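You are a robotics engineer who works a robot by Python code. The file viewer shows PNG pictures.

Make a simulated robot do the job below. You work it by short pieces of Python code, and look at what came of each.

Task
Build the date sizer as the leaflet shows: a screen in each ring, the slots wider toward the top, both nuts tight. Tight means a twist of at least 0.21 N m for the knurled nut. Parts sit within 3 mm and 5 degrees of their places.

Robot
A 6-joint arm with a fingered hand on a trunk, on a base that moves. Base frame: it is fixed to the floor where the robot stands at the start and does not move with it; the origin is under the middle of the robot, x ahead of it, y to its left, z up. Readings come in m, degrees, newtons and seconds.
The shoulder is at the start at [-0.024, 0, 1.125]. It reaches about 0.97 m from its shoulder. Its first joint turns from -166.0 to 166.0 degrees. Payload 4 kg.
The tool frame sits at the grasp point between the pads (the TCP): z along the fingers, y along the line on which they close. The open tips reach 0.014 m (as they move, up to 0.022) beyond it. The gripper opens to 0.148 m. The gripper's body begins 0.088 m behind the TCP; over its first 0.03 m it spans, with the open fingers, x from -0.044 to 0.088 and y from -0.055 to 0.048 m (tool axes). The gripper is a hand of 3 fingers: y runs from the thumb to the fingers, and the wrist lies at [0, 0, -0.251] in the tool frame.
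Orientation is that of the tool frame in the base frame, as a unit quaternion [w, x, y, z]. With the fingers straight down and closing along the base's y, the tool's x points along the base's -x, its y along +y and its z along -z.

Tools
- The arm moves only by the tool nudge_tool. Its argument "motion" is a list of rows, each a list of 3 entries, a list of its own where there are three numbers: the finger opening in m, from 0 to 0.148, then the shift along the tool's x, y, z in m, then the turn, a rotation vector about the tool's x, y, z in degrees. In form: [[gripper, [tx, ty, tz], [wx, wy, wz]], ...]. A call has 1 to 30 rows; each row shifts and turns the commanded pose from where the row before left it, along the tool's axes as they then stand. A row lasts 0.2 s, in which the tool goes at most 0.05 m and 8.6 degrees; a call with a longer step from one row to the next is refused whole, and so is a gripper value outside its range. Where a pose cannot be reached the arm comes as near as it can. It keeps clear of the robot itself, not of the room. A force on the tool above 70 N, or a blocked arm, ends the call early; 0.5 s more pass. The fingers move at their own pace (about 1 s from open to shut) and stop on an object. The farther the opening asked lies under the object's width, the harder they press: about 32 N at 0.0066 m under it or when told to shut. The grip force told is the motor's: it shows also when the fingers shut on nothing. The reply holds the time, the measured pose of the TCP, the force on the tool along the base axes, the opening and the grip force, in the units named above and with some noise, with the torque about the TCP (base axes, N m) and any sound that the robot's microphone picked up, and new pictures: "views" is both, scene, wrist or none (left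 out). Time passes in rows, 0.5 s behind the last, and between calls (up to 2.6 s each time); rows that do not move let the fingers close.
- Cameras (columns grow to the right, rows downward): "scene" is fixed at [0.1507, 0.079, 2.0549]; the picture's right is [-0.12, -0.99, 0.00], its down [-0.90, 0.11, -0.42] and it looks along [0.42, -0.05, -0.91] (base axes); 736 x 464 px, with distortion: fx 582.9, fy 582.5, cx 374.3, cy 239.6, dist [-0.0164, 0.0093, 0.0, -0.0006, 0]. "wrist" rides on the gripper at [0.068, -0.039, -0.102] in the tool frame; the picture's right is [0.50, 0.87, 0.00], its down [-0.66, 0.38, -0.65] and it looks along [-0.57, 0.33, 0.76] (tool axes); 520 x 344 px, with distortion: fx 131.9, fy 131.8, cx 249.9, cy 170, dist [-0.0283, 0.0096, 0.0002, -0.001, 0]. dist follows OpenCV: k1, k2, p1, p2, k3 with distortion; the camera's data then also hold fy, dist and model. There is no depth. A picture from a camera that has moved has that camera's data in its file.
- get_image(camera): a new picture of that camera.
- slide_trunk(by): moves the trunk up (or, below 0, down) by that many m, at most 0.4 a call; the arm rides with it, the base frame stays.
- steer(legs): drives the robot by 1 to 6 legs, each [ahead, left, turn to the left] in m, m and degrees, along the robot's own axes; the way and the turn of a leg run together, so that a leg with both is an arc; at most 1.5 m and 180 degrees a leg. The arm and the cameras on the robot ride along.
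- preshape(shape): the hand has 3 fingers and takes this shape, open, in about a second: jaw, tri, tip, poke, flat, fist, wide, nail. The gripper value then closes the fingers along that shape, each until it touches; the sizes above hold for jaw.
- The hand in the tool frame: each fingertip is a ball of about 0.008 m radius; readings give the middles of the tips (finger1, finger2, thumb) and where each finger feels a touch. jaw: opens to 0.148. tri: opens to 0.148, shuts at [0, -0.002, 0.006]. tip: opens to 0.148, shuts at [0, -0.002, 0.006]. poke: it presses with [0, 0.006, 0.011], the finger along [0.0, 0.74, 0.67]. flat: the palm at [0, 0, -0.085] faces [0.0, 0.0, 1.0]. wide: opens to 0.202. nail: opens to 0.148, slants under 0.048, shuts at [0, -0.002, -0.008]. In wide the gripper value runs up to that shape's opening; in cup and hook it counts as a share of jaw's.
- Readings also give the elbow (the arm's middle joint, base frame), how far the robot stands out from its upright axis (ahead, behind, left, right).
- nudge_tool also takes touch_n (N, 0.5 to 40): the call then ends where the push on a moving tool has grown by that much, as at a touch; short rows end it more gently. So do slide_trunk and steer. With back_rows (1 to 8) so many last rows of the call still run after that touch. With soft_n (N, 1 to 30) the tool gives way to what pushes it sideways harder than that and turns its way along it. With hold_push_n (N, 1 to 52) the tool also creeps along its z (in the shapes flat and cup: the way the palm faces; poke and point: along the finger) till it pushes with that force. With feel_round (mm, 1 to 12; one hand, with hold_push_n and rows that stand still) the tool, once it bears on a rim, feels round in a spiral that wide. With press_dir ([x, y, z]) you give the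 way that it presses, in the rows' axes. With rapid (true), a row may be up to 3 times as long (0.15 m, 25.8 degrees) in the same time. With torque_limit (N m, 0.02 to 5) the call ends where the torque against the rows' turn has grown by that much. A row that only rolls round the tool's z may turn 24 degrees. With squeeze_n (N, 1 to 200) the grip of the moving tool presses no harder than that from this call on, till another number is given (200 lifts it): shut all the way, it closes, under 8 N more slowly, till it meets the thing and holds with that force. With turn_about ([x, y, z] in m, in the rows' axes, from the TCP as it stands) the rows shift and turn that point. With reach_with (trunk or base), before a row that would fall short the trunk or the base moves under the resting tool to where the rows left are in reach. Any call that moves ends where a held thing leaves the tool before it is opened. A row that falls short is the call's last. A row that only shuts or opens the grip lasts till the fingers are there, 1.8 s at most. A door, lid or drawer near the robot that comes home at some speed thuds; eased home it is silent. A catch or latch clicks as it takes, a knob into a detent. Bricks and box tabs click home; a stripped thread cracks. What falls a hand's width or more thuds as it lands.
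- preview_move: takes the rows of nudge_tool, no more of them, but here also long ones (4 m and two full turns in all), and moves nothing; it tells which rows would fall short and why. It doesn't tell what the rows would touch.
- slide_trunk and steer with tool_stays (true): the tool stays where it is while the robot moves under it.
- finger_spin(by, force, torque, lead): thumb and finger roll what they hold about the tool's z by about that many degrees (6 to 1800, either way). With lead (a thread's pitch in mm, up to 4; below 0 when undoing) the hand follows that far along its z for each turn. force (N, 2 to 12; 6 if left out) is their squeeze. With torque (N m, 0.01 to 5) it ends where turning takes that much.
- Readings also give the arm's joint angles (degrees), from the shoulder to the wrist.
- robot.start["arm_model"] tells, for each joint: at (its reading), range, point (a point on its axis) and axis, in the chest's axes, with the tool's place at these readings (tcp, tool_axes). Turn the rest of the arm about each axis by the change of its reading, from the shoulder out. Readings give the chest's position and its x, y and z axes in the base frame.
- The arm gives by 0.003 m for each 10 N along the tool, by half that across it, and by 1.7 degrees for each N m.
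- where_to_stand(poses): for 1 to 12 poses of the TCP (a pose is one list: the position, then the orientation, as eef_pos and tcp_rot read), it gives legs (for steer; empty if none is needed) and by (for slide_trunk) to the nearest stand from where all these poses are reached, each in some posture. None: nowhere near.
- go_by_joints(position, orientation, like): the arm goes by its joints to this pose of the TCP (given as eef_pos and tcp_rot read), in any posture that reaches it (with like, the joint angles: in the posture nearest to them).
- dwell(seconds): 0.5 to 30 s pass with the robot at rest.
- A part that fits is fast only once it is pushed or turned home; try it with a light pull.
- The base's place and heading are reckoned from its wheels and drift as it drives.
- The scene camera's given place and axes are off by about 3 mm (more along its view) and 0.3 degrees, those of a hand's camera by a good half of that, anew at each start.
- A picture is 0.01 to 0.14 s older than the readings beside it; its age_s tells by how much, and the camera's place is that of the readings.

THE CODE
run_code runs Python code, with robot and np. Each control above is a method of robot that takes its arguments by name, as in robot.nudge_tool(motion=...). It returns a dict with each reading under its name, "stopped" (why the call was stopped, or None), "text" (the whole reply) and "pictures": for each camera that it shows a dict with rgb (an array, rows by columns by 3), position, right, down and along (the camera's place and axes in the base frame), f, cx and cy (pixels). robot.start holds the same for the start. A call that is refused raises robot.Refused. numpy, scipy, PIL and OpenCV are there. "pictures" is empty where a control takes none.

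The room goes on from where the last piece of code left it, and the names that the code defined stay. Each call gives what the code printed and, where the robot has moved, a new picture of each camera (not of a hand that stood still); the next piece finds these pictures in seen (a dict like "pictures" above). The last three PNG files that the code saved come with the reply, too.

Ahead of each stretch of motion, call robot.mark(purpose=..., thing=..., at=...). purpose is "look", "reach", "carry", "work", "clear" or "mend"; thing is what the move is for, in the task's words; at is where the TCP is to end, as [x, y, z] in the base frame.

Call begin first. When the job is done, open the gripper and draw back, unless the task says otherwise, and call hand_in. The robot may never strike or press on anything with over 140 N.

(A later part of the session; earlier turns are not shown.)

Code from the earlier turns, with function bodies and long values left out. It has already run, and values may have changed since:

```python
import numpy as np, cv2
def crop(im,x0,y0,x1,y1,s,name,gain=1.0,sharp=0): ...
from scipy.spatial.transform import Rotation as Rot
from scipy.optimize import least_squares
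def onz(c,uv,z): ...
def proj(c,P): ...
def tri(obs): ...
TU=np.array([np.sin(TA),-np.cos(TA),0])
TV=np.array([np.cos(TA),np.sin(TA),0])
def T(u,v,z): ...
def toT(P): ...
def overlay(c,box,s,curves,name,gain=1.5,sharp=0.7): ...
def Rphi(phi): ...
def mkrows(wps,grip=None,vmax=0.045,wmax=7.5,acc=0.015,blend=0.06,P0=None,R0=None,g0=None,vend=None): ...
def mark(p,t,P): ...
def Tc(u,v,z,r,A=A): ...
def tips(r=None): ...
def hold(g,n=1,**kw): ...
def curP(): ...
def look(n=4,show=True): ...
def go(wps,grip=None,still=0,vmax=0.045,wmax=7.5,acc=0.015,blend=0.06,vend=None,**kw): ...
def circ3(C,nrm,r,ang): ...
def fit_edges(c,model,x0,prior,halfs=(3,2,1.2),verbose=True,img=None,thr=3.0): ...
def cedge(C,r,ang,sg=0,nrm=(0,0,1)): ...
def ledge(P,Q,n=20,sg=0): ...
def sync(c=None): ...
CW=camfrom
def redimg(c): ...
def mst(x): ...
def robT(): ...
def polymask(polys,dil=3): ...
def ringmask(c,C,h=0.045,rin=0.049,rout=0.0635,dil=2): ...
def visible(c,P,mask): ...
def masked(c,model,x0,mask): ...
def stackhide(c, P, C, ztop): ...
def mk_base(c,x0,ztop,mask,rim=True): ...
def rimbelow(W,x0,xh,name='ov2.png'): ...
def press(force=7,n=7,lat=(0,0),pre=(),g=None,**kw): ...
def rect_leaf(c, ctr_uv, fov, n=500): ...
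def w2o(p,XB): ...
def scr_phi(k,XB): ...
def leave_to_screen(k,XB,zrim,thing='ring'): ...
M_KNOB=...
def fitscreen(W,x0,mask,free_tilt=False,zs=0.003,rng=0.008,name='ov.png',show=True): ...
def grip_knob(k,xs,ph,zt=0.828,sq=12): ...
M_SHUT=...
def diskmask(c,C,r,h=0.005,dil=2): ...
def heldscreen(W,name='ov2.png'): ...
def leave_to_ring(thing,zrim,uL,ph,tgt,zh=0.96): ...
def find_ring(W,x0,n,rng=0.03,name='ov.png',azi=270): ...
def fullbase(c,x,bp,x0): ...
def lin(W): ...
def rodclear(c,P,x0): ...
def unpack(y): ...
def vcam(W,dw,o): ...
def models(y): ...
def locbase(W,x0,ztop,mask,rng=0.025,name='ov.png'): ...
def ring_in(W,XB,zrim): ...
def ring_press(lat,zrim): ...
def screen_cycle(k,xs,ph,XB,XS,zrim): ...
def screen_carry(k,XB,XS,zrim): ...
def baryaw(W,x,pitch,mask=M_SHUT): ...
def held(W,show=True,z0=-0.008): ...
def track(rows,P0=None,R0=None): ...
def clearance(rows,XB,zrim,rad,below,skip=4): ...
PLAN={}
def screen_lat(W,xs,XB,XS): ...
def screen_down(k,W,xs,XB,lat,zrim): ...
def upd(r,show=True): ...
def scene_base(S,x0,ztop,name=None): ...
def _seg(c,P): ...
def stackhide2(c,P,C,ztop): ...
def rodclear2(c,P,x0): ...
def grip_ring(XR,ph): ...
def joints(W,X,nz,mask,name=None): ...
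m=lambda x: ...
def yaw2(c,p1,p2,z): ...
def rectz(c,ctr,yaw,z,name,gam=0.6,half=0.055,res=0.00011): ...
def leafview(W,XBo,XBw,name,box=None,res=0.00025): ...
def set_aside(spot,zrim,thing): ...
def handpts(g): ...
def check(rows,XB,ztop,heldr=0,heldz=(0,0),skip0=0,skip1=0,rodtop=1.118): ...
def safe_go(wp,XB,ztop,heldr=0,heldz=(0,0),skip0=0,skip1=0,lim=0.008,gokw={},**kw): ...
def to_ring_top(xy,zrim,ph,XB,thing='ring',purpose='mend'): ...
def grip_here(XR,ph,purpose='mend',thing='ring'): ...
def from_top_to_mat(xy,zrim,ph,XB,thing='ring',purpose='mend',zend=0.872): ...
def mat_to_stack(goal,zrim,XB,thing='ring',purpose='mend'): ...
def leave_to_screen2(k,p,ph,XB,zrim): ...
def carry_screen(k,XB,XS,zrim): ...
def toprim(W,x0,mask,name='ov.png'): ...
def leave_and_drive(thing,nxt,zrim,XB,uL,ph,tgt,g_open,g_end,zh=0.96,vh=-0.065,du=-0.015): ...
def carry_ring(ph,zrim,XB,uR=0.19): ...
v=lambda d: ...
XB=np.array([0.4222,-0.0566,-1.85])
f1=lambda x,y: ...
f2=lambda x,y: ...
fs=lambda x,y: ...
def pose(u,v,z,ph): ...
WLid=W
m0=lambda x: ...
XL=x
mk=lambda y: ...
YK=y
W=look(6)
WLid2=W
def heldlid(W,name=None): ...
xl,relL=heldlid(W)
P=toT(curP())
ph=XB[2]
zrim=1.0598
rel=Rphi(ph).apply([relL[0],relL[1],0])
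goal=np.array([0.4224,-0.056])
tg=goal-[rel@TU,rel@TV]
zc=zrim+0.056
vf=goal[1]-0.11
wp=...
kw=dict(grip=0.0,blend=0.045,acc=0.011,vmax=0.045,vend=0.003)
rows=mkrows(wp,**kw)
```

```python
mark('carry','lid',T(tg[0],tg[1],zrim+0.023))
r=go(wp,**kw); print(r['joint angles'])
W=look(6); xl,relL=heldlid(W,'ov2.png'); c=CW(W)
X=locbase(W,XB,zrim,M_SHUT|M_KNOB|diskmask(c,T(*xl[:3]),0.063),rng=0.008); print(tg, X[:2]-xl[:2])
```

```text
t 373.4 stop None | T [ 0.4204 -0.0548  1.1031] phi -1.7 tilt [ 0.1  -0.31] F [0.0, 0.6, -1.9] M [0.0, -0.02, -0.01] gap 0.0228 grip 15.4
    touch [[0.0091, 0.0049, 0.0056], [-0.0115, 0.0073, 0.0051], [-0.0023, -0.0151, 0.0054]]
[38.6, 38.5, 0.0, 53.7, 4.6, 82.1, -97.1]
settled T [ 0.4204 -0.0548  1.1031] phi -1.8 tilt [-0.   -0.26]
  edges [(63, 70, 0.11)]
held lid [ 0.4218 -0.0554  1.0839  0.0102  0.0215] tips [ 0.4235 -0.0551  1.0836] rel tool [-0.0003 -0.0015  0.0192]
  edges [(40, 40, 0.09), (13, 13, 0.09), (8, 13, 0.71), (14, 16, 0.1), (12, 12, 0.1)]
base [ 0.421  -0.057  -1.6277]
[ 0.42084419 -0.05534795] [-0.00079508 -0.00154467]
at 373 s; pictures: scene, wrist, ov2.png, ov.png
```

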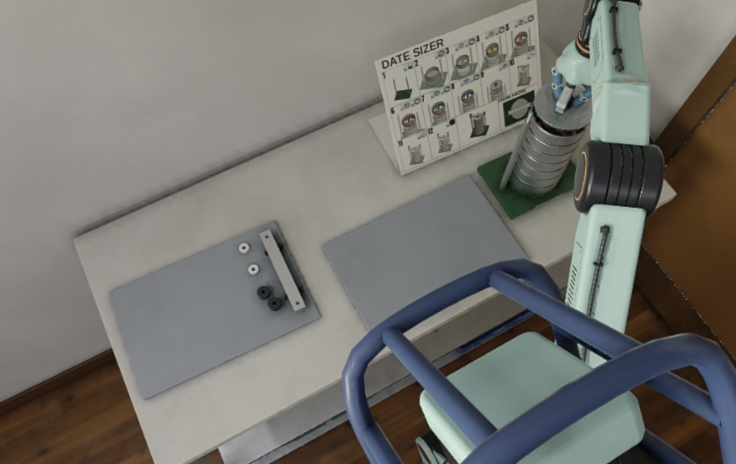

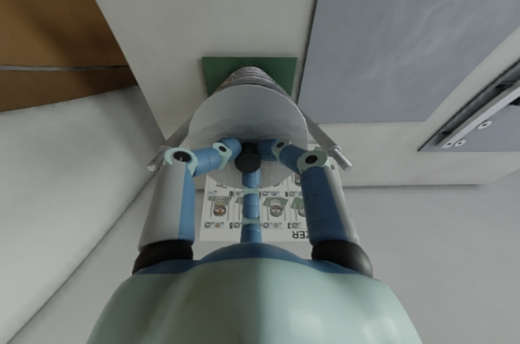

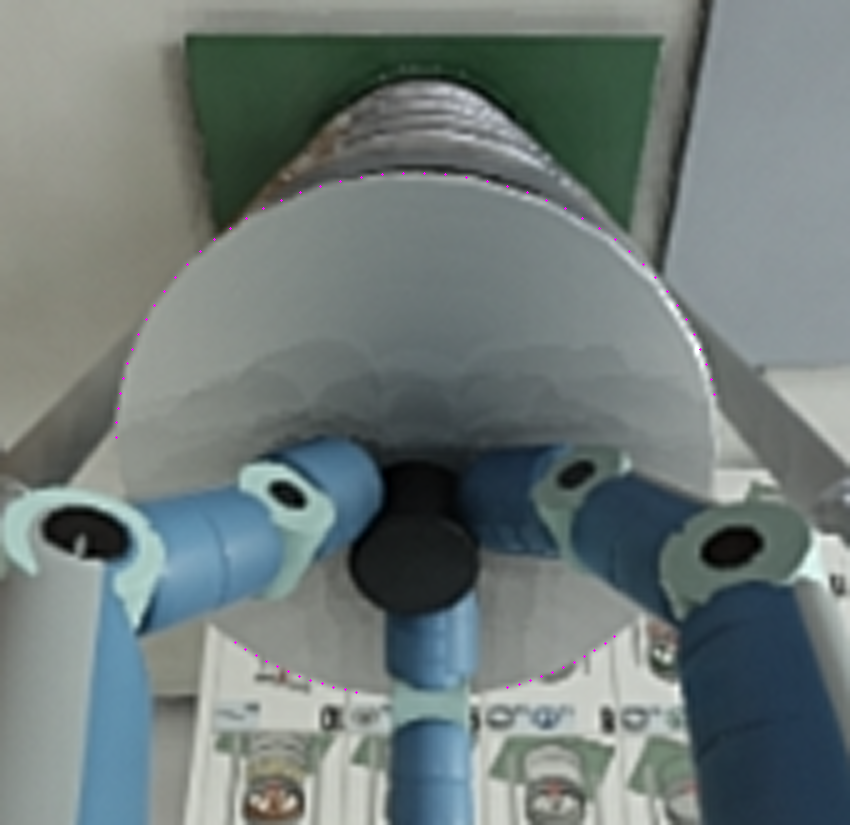

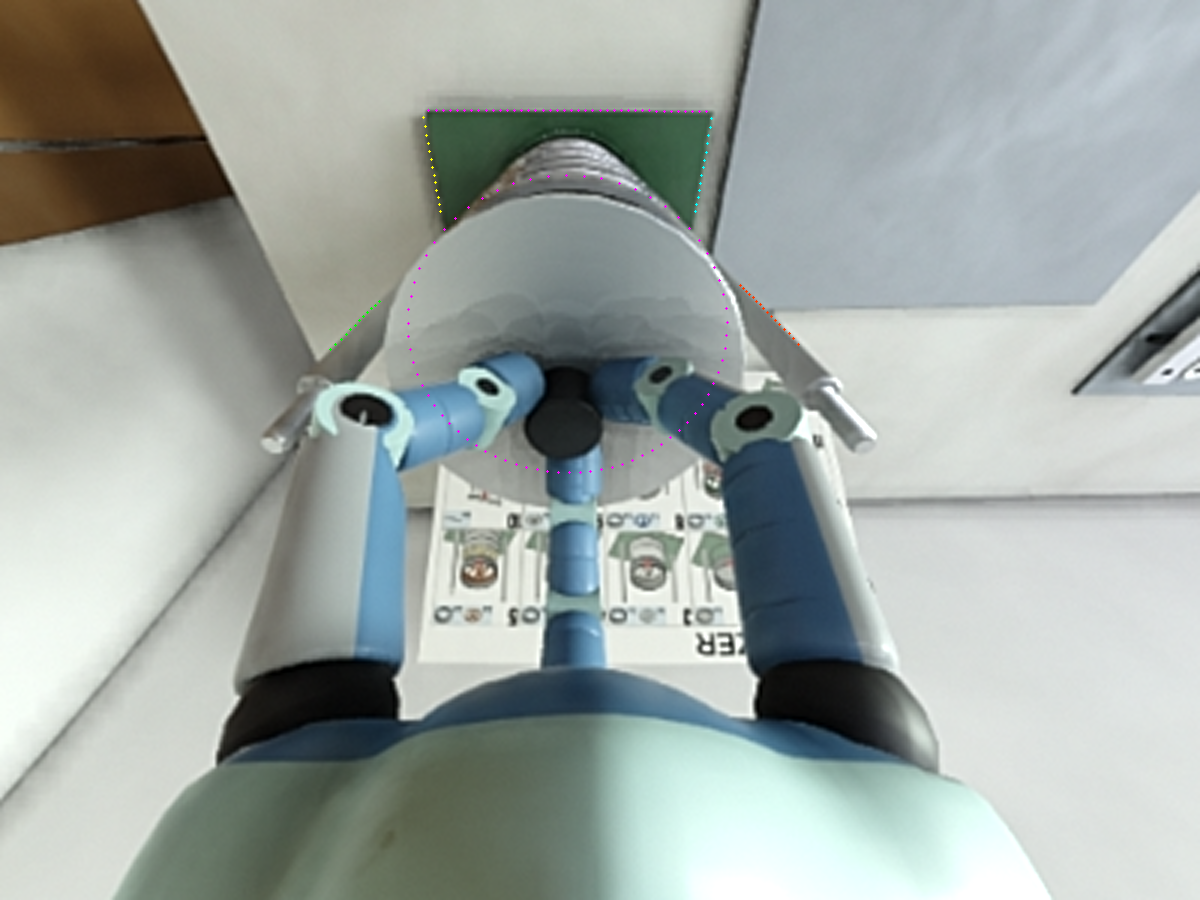

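```python
XB=np.array([0.4212,-0.0569,-1.7]); P=toT(curP())
mark('work','lid',T(P[0]-0.001,P[1]-0.0004,1.083))
r=press(5,8,(-0.001,-0.0004),pre=(0.002,0.003),g=0.0)
W=look(6); xl,relL=heldlid(W,'ov2.png'); c=CW(W)
X=locbase(W,XB,zrim,M_SHUT|M_KNOB|diskmask(c,T(*xl[:3]),0.063),rng=0.003,name=None); print('lid edge above rim',round(xl[2]-zrim,4), xl[:2]-X[:2])
```

```text
t 375.6 stop None | T [ 0.4193 -0.0554  1.0816] phi -1.8 tilt [ 0.05 -0.15] F [-0.3, 0.7, 4.2] M [-0.04, 0.02, 0.03] gap 0.0233 grip 15.1
    mean force [-0.03, -0.33, -1.23]
    touch [[0.0089, 0.0047, 0.0051], [-0.0117, 0.0071, 0.0045], [-0.0008, -0.0155, 0.0044]]
   F uv [ 0.3  -0.15 -1.23] M uv [-0.03 -0.03]
settled T [ 0.4193 -0.0554  1.0816] phi -1.7 tilt [ 0.1  -0.03]
  edges [(61, 70, 0.12)]
held lid [ 0.4207 -0.0558  1.0632 -0.007   0.0061] tips [ 0.4214 -0.0556  1.0621] rel tool [-0.0004 -0.0014  0.0184]
  edges [(40, 40, 0.1), (14, 14, 0.1), (9, 13, 0.81), (10, 10, 0.19), (11, 11, 0.1)]
base [ 0.421  -0.0563 -1.6477]
lid edge above rim 0.0034 [-0.00033931  0.00052755]
at 376 s; pictures: scene, wrist, ov2.png
```

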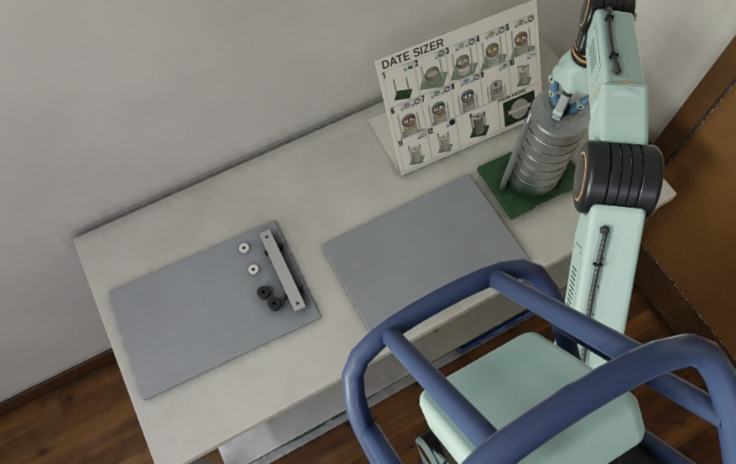

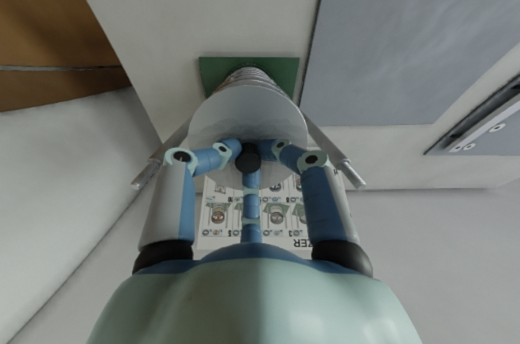

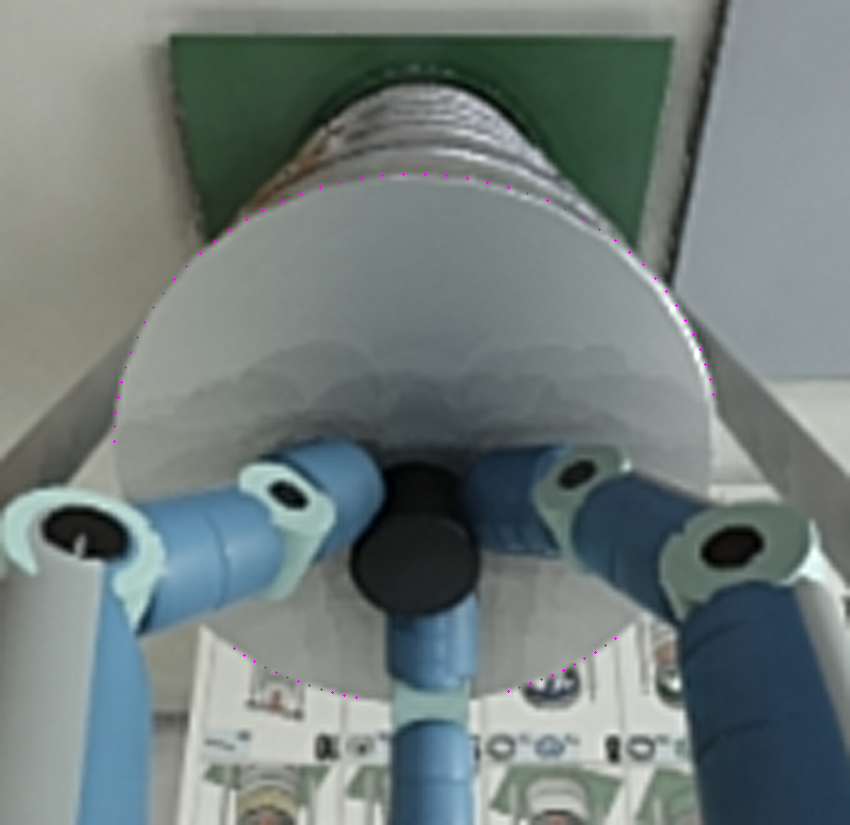

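```python
WLid3=W; XB=np.array([0.421,-0.0565,-1.7])
crop(WLid2['f32'],0,50,190,240,6,'a.png',1.6,0.6)
crop(WLid['f32'],70,60,210,215,7,'b.png',1.4,0.6)
```

```text
at 376 s; pictures: a.png, b.png
```

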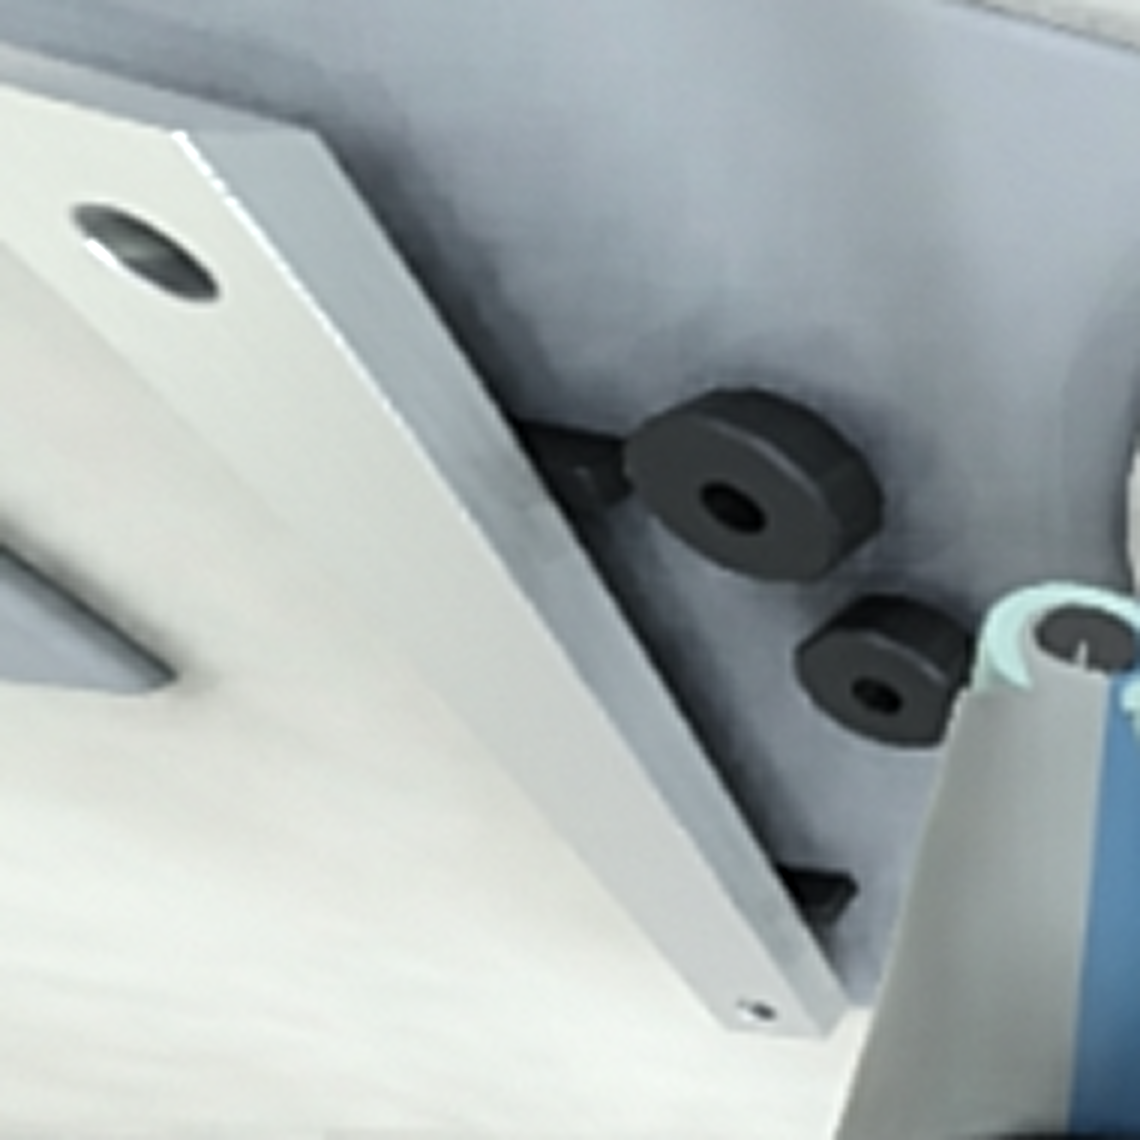

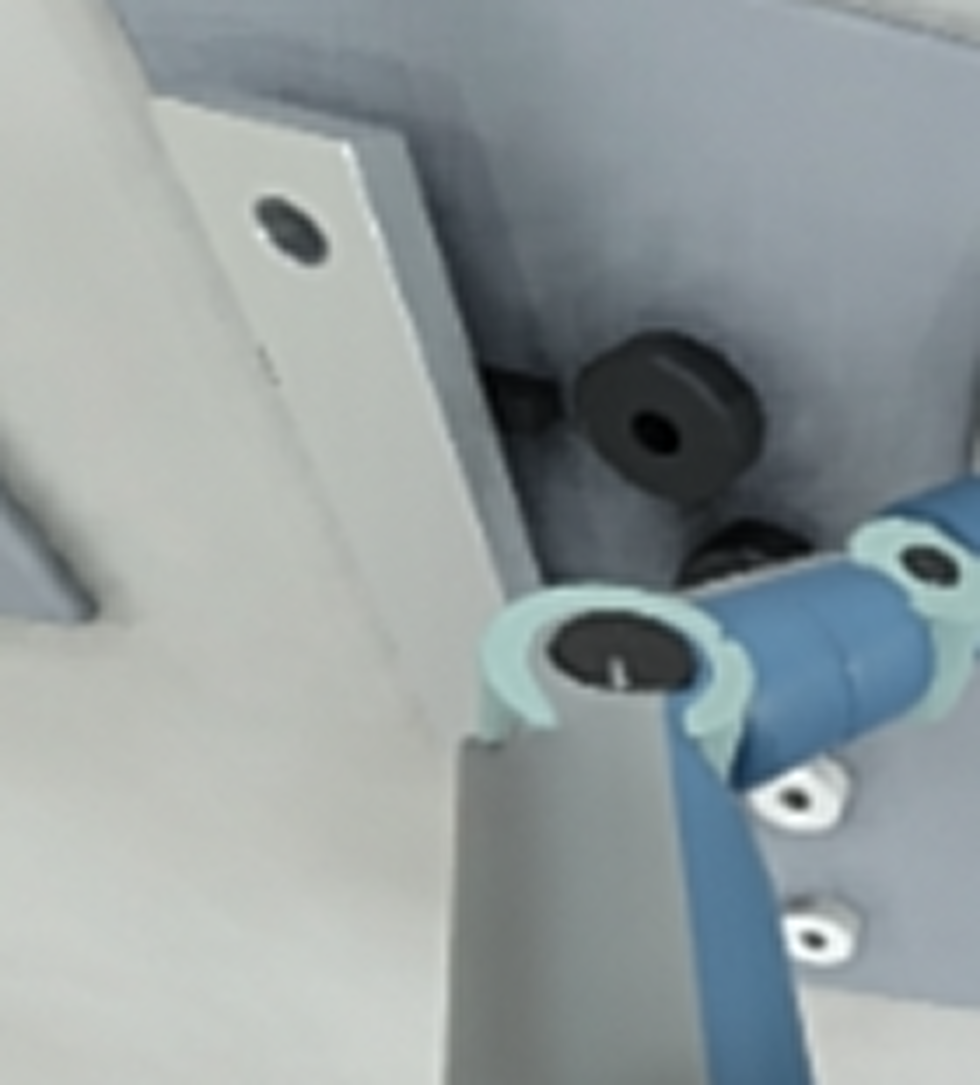

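```python
cA=CW(WLid2); cB=CW(WLid)
fA=lambda x,y:np.array([x/6-0.5,50+y/6-0.5]); fB=lambda x,y:np.array([70+x/7-0.5,60+y/7-0.5])
def barpt(x,a,b,d):  # a along, b across (to the left of 'along'), d depth below top
    an=np.radians(x[3]); e1=np.array([np.cos(an),np.sin(an)]); e2=np.array([-np.sin(an),np.cos(an)]); p=x[:2]+a*e1+b*e2; return T(p[0],p[1],x[2]-d)
def res(x):
    L,Wd,Th=x[4:7]
    o=[(cA,fA(145,252),(-0.09,0,0)),(cA,fA(178,133),(-L/2,Wd/2,0)),(cA,fA(316,129),(-L/2,Wd/2,Th)),(cA,fA(757,1010),(0.09,0,0)),(cA,fA(826,1036),(L/2,Wd/2,0)),(cA,fA(850,1008),(L/2,Wd/2,Th)),(cA,fA(728,1027),(L/2,-Wd/2,0)),
       (cB,fB(290,231),(-0.09,0,0)),(cB,fB(347,147),(-L/2,Wd/2,0)),(cB,fB(403,133),(-L/2,Wd/2,Th)),(cB,fB(149,95),(-L/2,-Wd/2,0))]
    return np.concatenate([proj(c_,barpt(x,*p))-uv for c_,uv,p in o])
s=least_squares(res,[-0.237,0.013,0.828,87,0.212,0.027,0.012],x_scale='jac'); BAR=s.x; print(BAR.round(4),np.abs(s.fun).round(1))
P,e=tri([(cA,fA(733,507)),(cB,fB(655,432))]); print('nutA',toT(P).round(4),e); NA=toT(P)
print('nutB',toT(onz(cA,fA(877,694),P[2])).round(4)); NB=toT(onz(cA,fA(877,694),P[2]))
for z in (0.811,0.813,0.815,0.817): print(z,toT(onz(cB,fB(795,799),z)).round(4),toT(onz(cB,fB(813,939),z)).round(4))
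cur=[Tc(NA[0],NA[1],NA[2],0.015,np.r_[0:360:10]),Tc(NA[0],NA[1],0.803,0.015,np.r_[0:360:10]),Tc(NA[0],NA[1],NA[2],0.004,np.r_[0:360:30]),Tc(NB[0],NB[1],NB[2],0.015,np.r_[0:360:10])]
h=toT(barpt(BAR,-0.09,0,0)); cur+=[Tc(h[0],h[1],h[2],0.0048,np.r_[0:360:15])]
overlay(cA,(0,60,180,190),7,cur,'a.png',2.0)
```

```text
[-2.31300e-01  6.80000e-03  8.30800e-01  8.71822e+01  2.07300e-01
  2.41000e-02  1.15000e-02] [0.7 0.5 0.1 0.5 0.1 0.9 0.2 0.5 0.3 1.1 0.1 0.6 0.  0.8 0.1 1.1 0.6 0.8
 0.6 0.1 0.4 0.6]
nutA [-0.28   -0.0567  0.8253] [array([0.28, 0.38]), array([-0.16, -0.28])]
nutB [-0.2898 -0.0216  0.8253]
0.811 [-0.2856  0.0484  0.811 ] [-0.2827  0.1088  0.811 ]
0.813 [-0.2866  0.0464  0.813 ] [-0.2837  0.1061  0.813 ]
0.815 [-0.2876  0.0443  0.815 ] [-0.2847  0.1033  0.815 ]
0.817 [-0.2886  0.0423  0.817 ] [-0.2858  0.1006  0.817 ]
at 376 s; pictures: a.png
```

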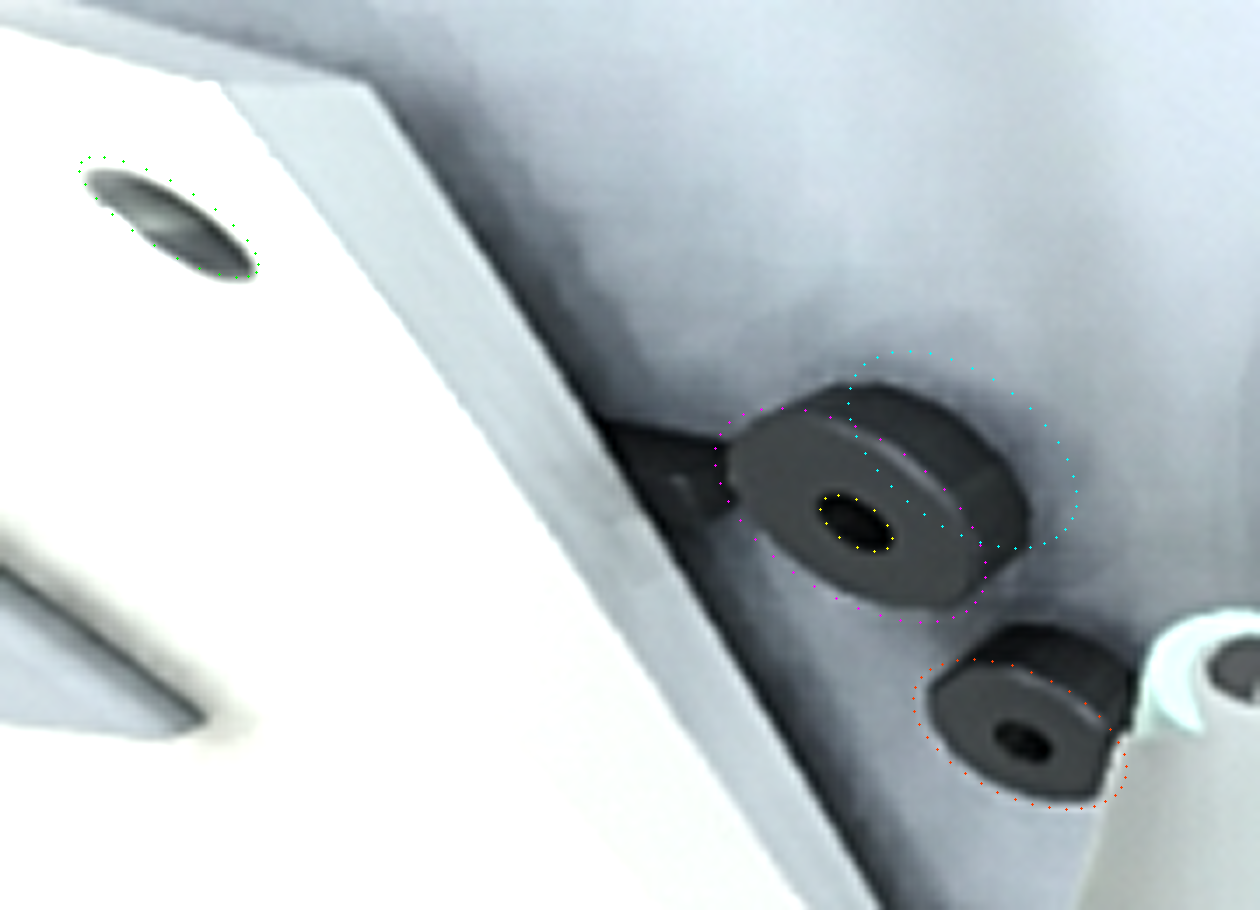

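```python
P=toT(curP()); mark('clear','lid',T(P[0],P[1],1.15))
r=hold(0.046); print(r.get('touch')); assert abs(r['contact_force'][2])<3.5
phb=BAR[3]-60; Rb=Rphi(phb); tgB=T(BAR[0],BAR[1],0.83)-Rb.apply([0,-0.006,0]); t=toT(tgB); print(t)
mark('reach','cross bar',tgB)
wp=[(T(P[0],P[1],1.152),None,0.046),(T(0.26,P[1],1.152),3,0.052),(T(t[0]+0.02,t[1]-0.005,0.915),phb,0.066),(T(t[0],t[1],0.868),phb,0.066)]
r=safe_go(wp,XB,1.086,grip=0.046,blend=0.035,acc=0.012,vend=0.005,skip0=2,lim=0.008)
W=look(8); WB=W; c=CW(W)
def barcurves(x,c=None):
    L,Wd,Th=x[4:7]; cs=[np.linspace(barpt(x,a0,b0,0),barpt(x,a1,b1,0),n) for a0,b0,a1,b1,n in ((-L/2,Wd/2,L/2,Wd/2,40),(-L/2,-Wd/2,L/2,-Wd/2,40),(-L/2,-Wd/2,-L/2,Wd/2,8),(L/2,-Wd/2,L/2,Wd/2,8))]
    hs=[circ3(barpt(x,a,0,0),(0,0,1),0.0045,np.r_[0:360:30]) for a in (-0.09,0.09)]
    return [np.vstack(cs),np.vstack(hs)]
overlay(c,(160,20,380,230),5,barcurves(BAR),'ov.png',1.2)
```

```text
t 377.6 stop None | T [ 0.4193 -0.0555  1.0818] phi -1.8 tilt [ 0.05 -0.15] F [0.2, -0.3, 0.0] M [-0.01, -0.01, 0.0] gap 0.0473 grip 0.1
    mean force [0.2, -0.17, 0.52]
None
[-0.23725341  0.00709651  0.83      ]
rows 22 clearance {'rod': 0.0207, 'stack': 0.0224}
t 382.5 stop None | T [-0.2359  0.0132  0.8653] phi 26.9 tilt [0.02 0.11] F [0.7, 0.4, 0.3] M [0.03, -0.02, 0.01] gap 0.0656 grip 0.0
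settled T [-0.2359  0.0132  0.8653] phi 27.0 tilt [-0.13  0.19]
at 382 s; pictures: scene, wrist, ov.png
```

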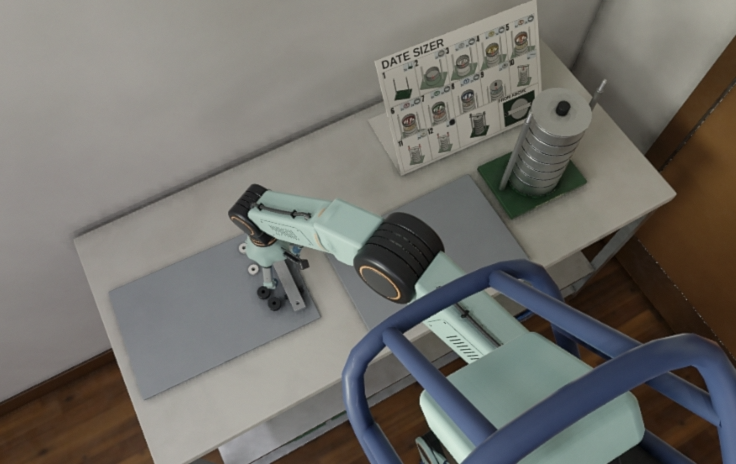

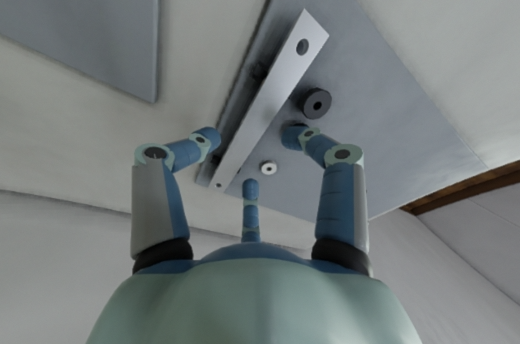

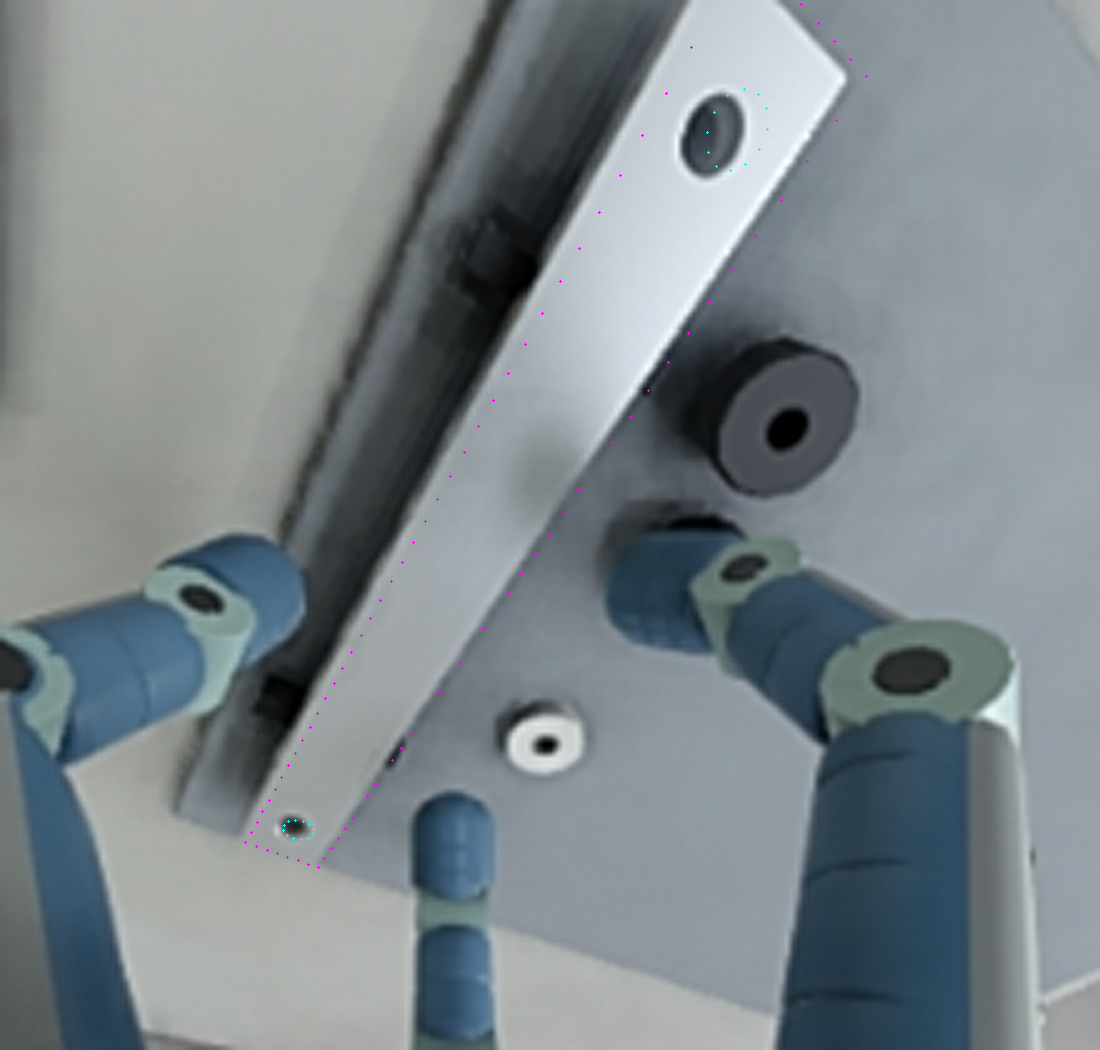

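```python
def barmodel(x):
    L,Wd,Th=x[4:7]; rh=x[7]
    ed=lambda a0,b0,a1,b1,n:ledge(barpt(x,a0,b0,0),barpt(x,a1,b1,0),n)
    return [ed(-L/2+0.002,Wd/2,L/2-0.002,Wd/2,50),ed(-L/2+0.002,-Wd/2,L/2-0.002,-Wd/2,50),ed(-L/2,-Wd/2+0.002,-L/2,Wd/2-0.002,12),ed(L/2,-Wd/2+0.002,L/2,Wd/2-0.002,6)]+[cedge(barpt(x,a,0,0),rh,np.r_[0:360:15]) for a in (-0.09,0.09)]
fC=lambda x,y:np.array([160+x/5-0.5,20+y/5-0.5])
def res(x):
    L,Wd=0.208,0.025
    o=[(fC(712,135),(-0.09,0,0)),(fC(293,827),(0.09,0,0)),(fC(847,78),(-L/2,Wd/2,0)),(fC(320,866),(L/2,Wd/2,0)),(fC(242,838),(L/2,-Wd/2,0))]
    return np.r_[np.concatenate([proj(c,barpt(x,*p))-uv for uv,p in o]),(x[2]-0.83)/0.002]
s=least_squares(res,BAR[:4],x_scale='jac'); x0=np.r_[s.x,0.208,0.025,0.012,0.0045]; print(x0.round(4))
x,E=fit_edges(c,barmodel,x0,lambda x:[(x[6]-0.012)/0.0001,(x[2]-0.83)/0.002],halfs=(2,1.2,0.8)); np.set_printoptions(suppress=True); print(x.round(4)); BAR2=x
overlay(c,(190,0,360,200),5,[q[0] for q in barmodel(x)],'ov.png',1.2)
```

```text
[-2.29700e-01  8.30000e-03  8.28900e-01  8.76795e+01  2.08000e-01
  2.50000e-02  1.20000e-02  4.50000e-03]
  edges [(50, 50, 0.07), (7, 50, 0.08), (12, 12, 0.02), (0, 6, None), (17, 24, 0.05), (18, 24, 0.37)]
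[-0.2294  0.0085  0.8288 87.4645  0.2093  0.0258  0.012   0.0046]
at 382 s; pictures: ov.png
```

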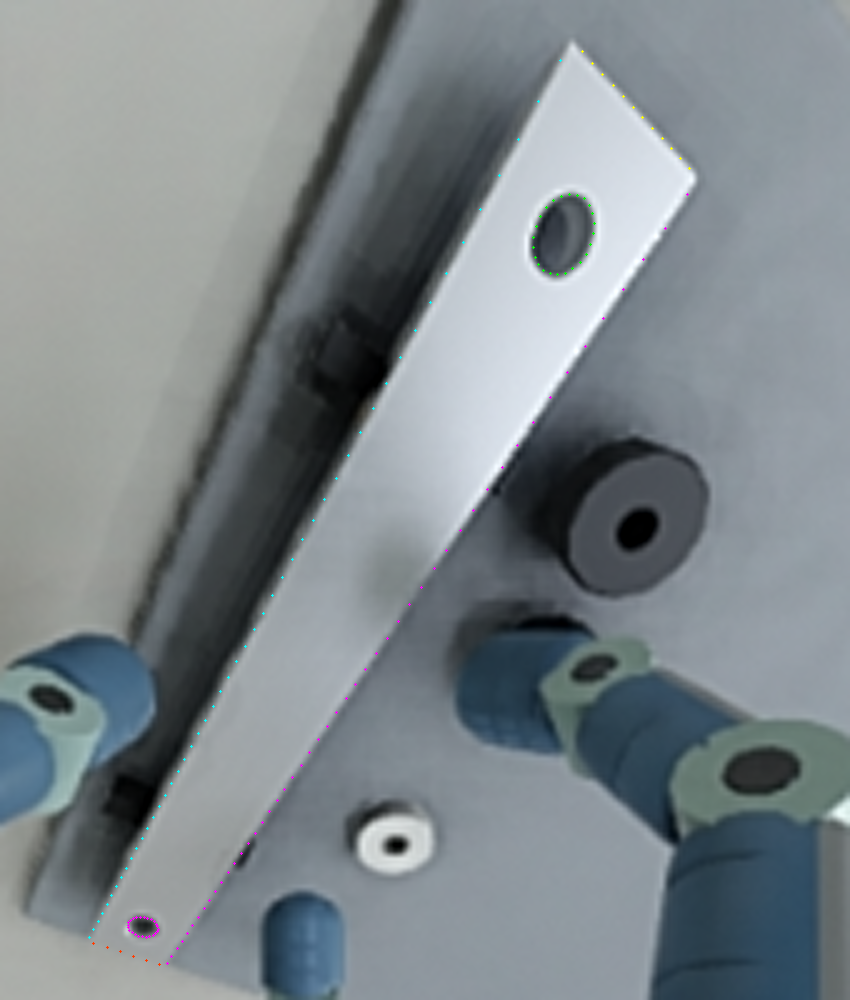

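```python
phb=BAR2[3]-60; Rb=Rphi(phb); tgB=T(BAR2[0],BAR2[1],0.8292)-Rb.apply([0,-0.0062,0]); mark('reach','cross bar',tgB)
r=go([(tgB+[0,0,0.016],phb),(tgB,phb)],grip=0.066,vmax=0.016,acc=0.008,blend=0.01,vend=0.004)
e=toT(r['eef_pos'])-toT(tgB); print('err',e.round(4)); assert not r.get('touch') and abs(r['contact_force'][2])<2.5
r=hold(0.0,squeeze_n=25); print(np.round(tips()[1],4).tolist())
W=look(8); c=CW(W); crop(W['f32'],150,0,380,220,5,'a.png',1.2,0.6)
```

```text
t 383.7 stop None | T [-0.2357  0.0068  0.8294] phi 27.4 tilt [-0.09  0.14] F [0.3, 0.6, 0.5] M [0.03, -0.04, 0.03] gap 0.0656 grip 0.0
err [-0.0001 -0.002   0.0002]
t 385.4 stop None | T [-0.236   0.0068  0.8298] phi 27.4 tilt [-0.09  0.14] F [0.5, 0.1, -0.1] M [-0.03, 0.03, 0.01] gap 0.0347 grip 17.2
    mean force [0.02, 0.19, -0.1]
    touch [[0.0191, 0.005, 0.0066], None, [0.0, -0.0208, 0.0058]]
[[0.0183, 0.012, 0.0067], [-0.0215, 0.0129, 0.0059], [0.0002, -0.0279, 0.0056]]
settled T [-0.236   0.0068  0.8298] phi 27.5 tilt [-0.13  0.09]
at 385 s; pictures: scene, wrist, a.png
```

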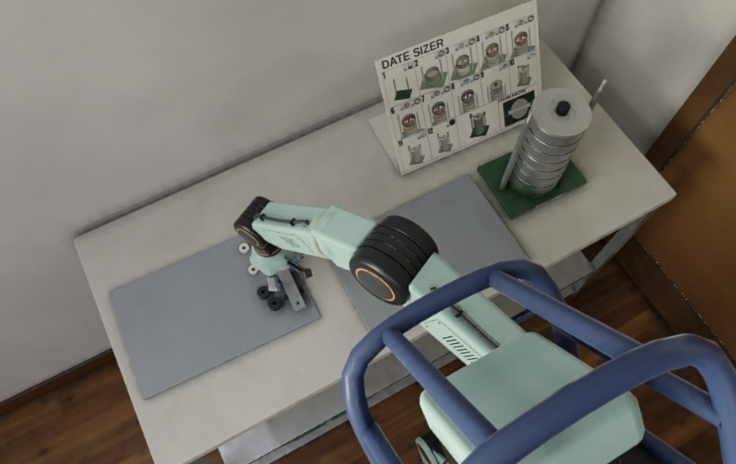

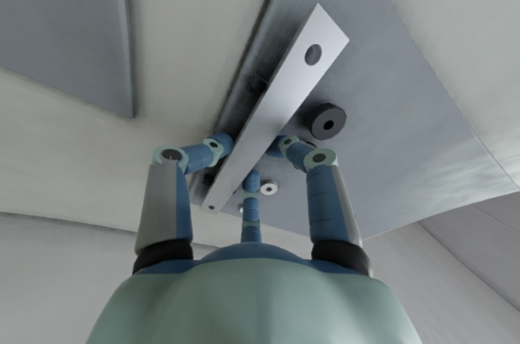

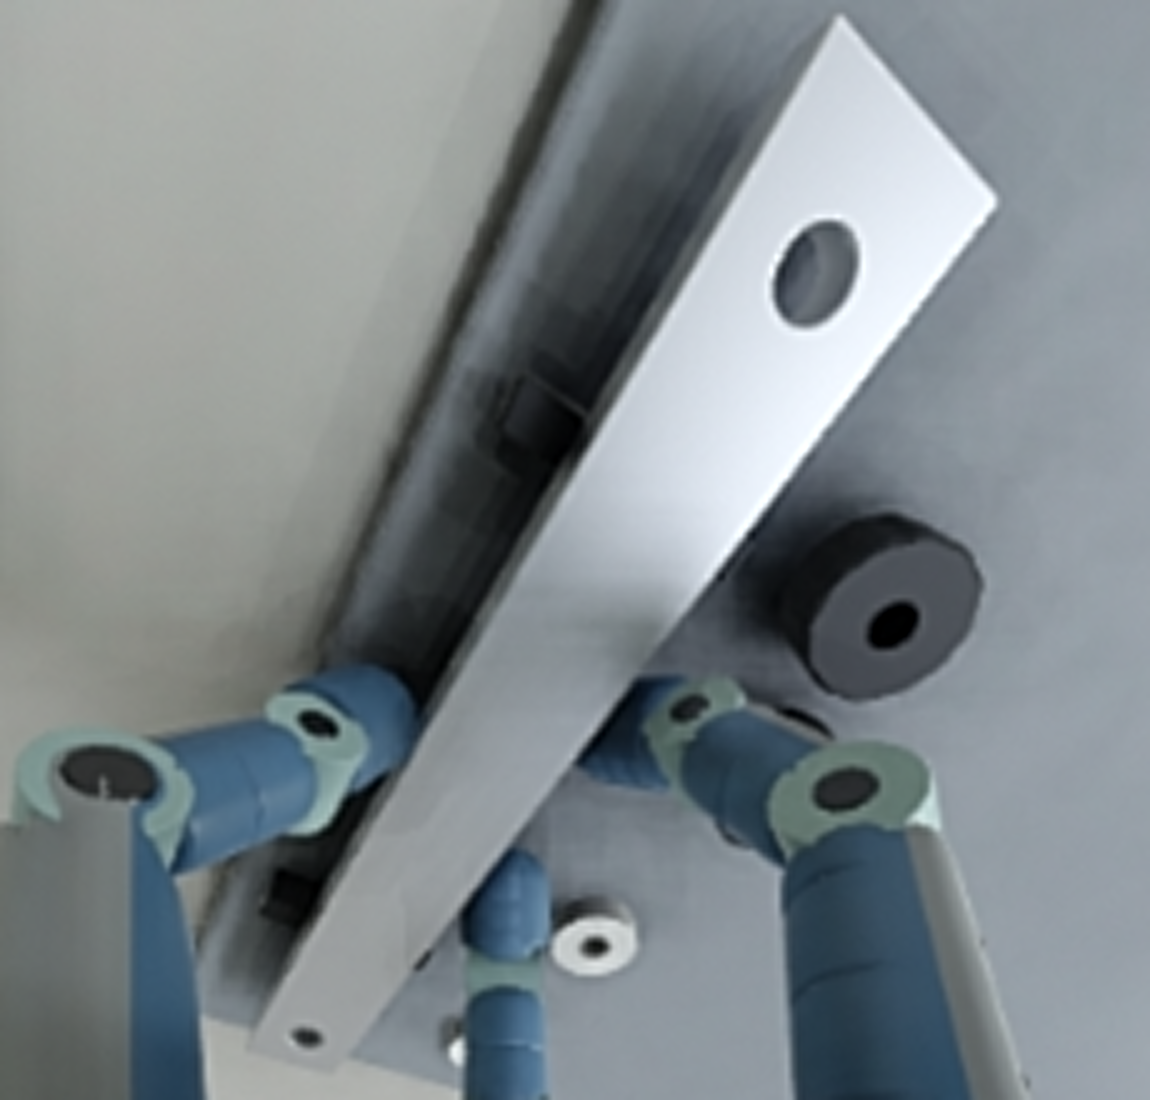

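```python
r=upd(robot.dwell(seconds=0.6)); print(np.round(tips()[1],4).tolist())
W=look(8); c=CW(W); WB2=W
# bar in the tool frame: centre, rotation vector (deg)
def tb(y,c,a,b,d):
    Rl=Rot.from_rotvec(y[3:6],degrees=True); return c['P']+c['R'].apply(y[:3]+Rl.apply([-a,b,d]))
def heldbar(W,y0,name='ov.png',mask=None):
    c=CW(W); L,Wd,rh=0.2096,0.026,0.0046
    def m0(y):
        nrm=(c['R']*Rot.from_rotvec(y[3:6],degrees=True)).apply([0,0,-1])
        ed=lambda a0,b0,a1,b1,n:ledge(tb(y,c,a0,b0,0),tb(y,c,a1,b1,0),n)
        return [ed(-L/2+0.002,Wd/2,0.0,Wd/2,30),ed(0.05,Wd/2,L/2-0.002,Wd/2,12),ed(-L/2+0.002,-Wd/2,-0.075,-Wd/2,8),ed(-L/2,-Wd/2+0.002,-L/2,Wd/2-0.002,12)]+[cedge(tb(y,c,a,0,0),rh,np.r_[0:360:15],0,nrm) for a in (-0.09,0.09)]
    y,E=fit_edges(c,m0,y0,lambda y:[(y[2]-y0[2])/0.001,y[3]/0.7,y[4]/0.7],halfs=(2.5,1.5,0.8)); print('bar in tool',y.round(4))
    if name: overlay(c,(180,0,370,220),5,[q[0] for q in m0(y)],name,1.2)
    return y
y0=np.r_[c['R'].inv().apply(T(*BAR2[:3])-c['P']),0,0,0]; print(y0.round(4))
yb=heldbar(W,y0)
```

```text
t 386.0 stop None | T [-0.2356  0.0069  0.8295] phi 27.4 tilt [-0.09  0.14] F [-0.5, 0.0, 0.3] M [-0.04, -0.01, 0.0] gap 0.0304 grip 25.1
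    mean force [-0.36, 0.41, 0.03]
    touch [[0.0042, 0.0065, 0.0008], [-0.0038, 0.0052, 0.0012], [-0.0004, -0.0214, 0.005]]
[[0.0057, 0.0103, 0.0004], [-0.0058, 0.0106, 0.0002], [-0.0003, -0.0261, 0.0062]]
settled T [-0.2356  0.0069  0.8295] phi 27.5 tilt [-0.11  0.09]
[-0.0019 -0.0062  0.0007  0.      0.      0.    ]
  edges [(29, 30, 0.07), (12, 12, 0.08), (4, 8, 0.27), (12, 12, 0.04), (22, 24, 0.17), (7, 24, 0.07)]
bar in tool [-0.002  -0.0081  0.0007 -7.0641  1.8882 -0.7742]
at 386 s; pictures: scene, wrist, ov.png
```

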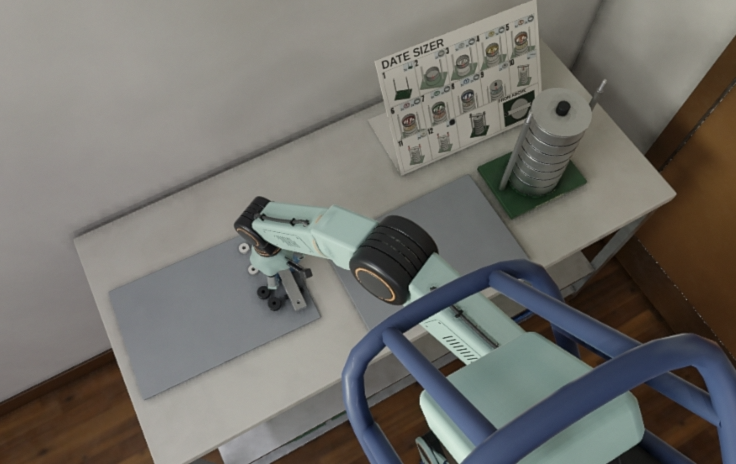

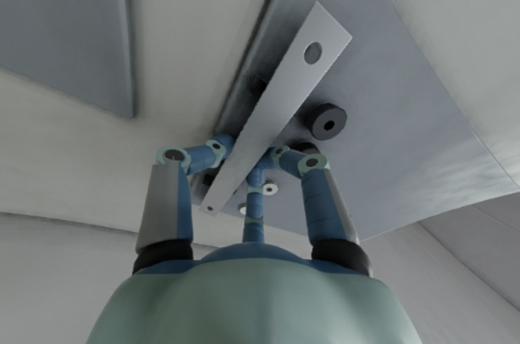

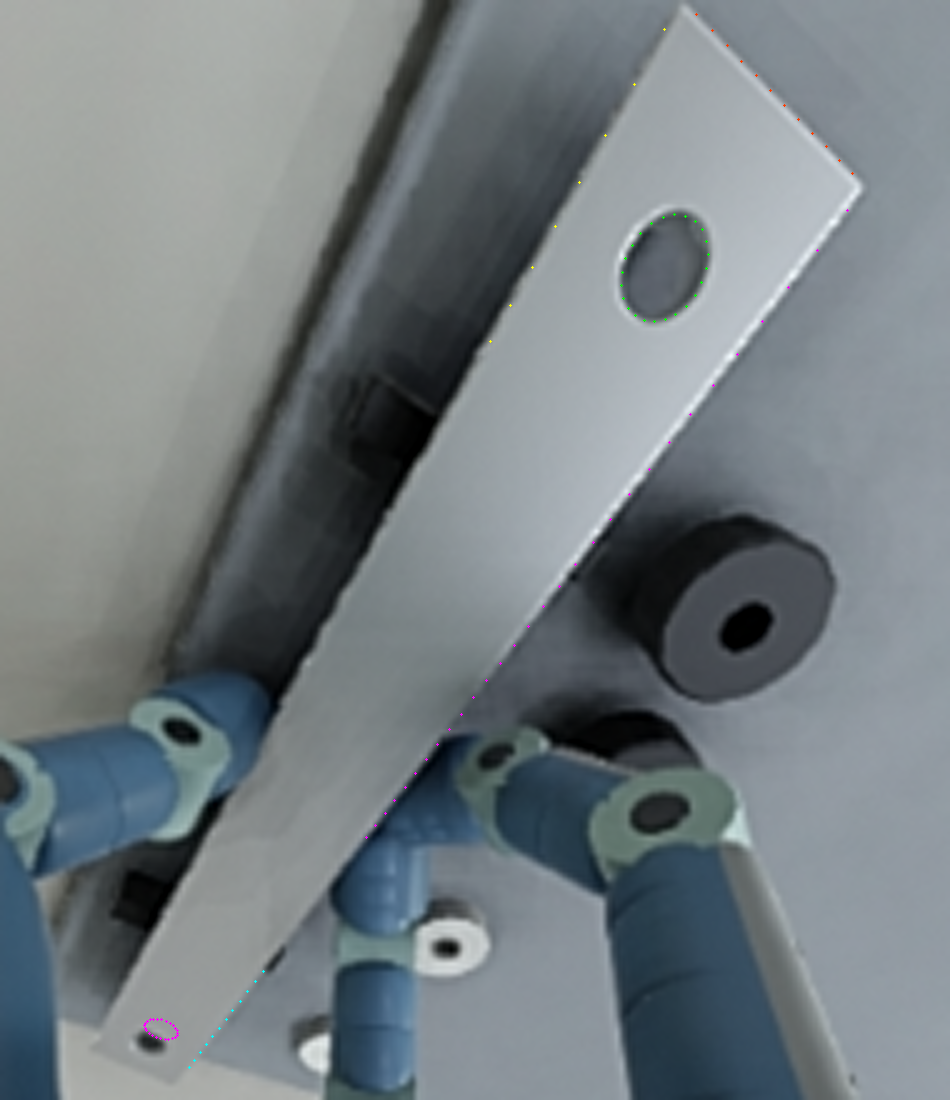

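```python
mark('mend','cross bar',curP())
r=hold(0.05,squeeze_n=13)
W=look(6); c=CW(W); yb=heldbar(W,np.r_[c['R'].inv().apply(T(*BAR2[:3])-c['P']),0,0,0])
print(np.round(tips()[1],4).tolist())
```

```text
t 387.1 stop None | T [-0.2357  0.0069  0.8297] phi 27.4 tilt [-0.09  0.14] F [-0.2, 0.8, 0.0] M [0.01, -0.02, -0.01] gap 0.0504 grip 0.1
    mean force [0.17, -0.03, -0.39]
settled T [-0.2357  0.0069  0.8297] phi 27.5 tilt [-0.14  0.1 ]
  edges [(30, 30, 0.09), (11, 12, 0.09), (8, 8, 0.05), (12, 12, 0.07), (23, 24, 0.31), (20, 24, 0.22)]
bar in tool [-0.0015 -0.0075  0.0005 -0.3543 -0.2285 -0.3076]
[[0.0288, 0.0172, 0.0063], [-0.0297, 0.017, 0.0066], [0.0001, -0.0338, 0.0057]]
at 387 s; pictures: scene, wrist, ov.png
```

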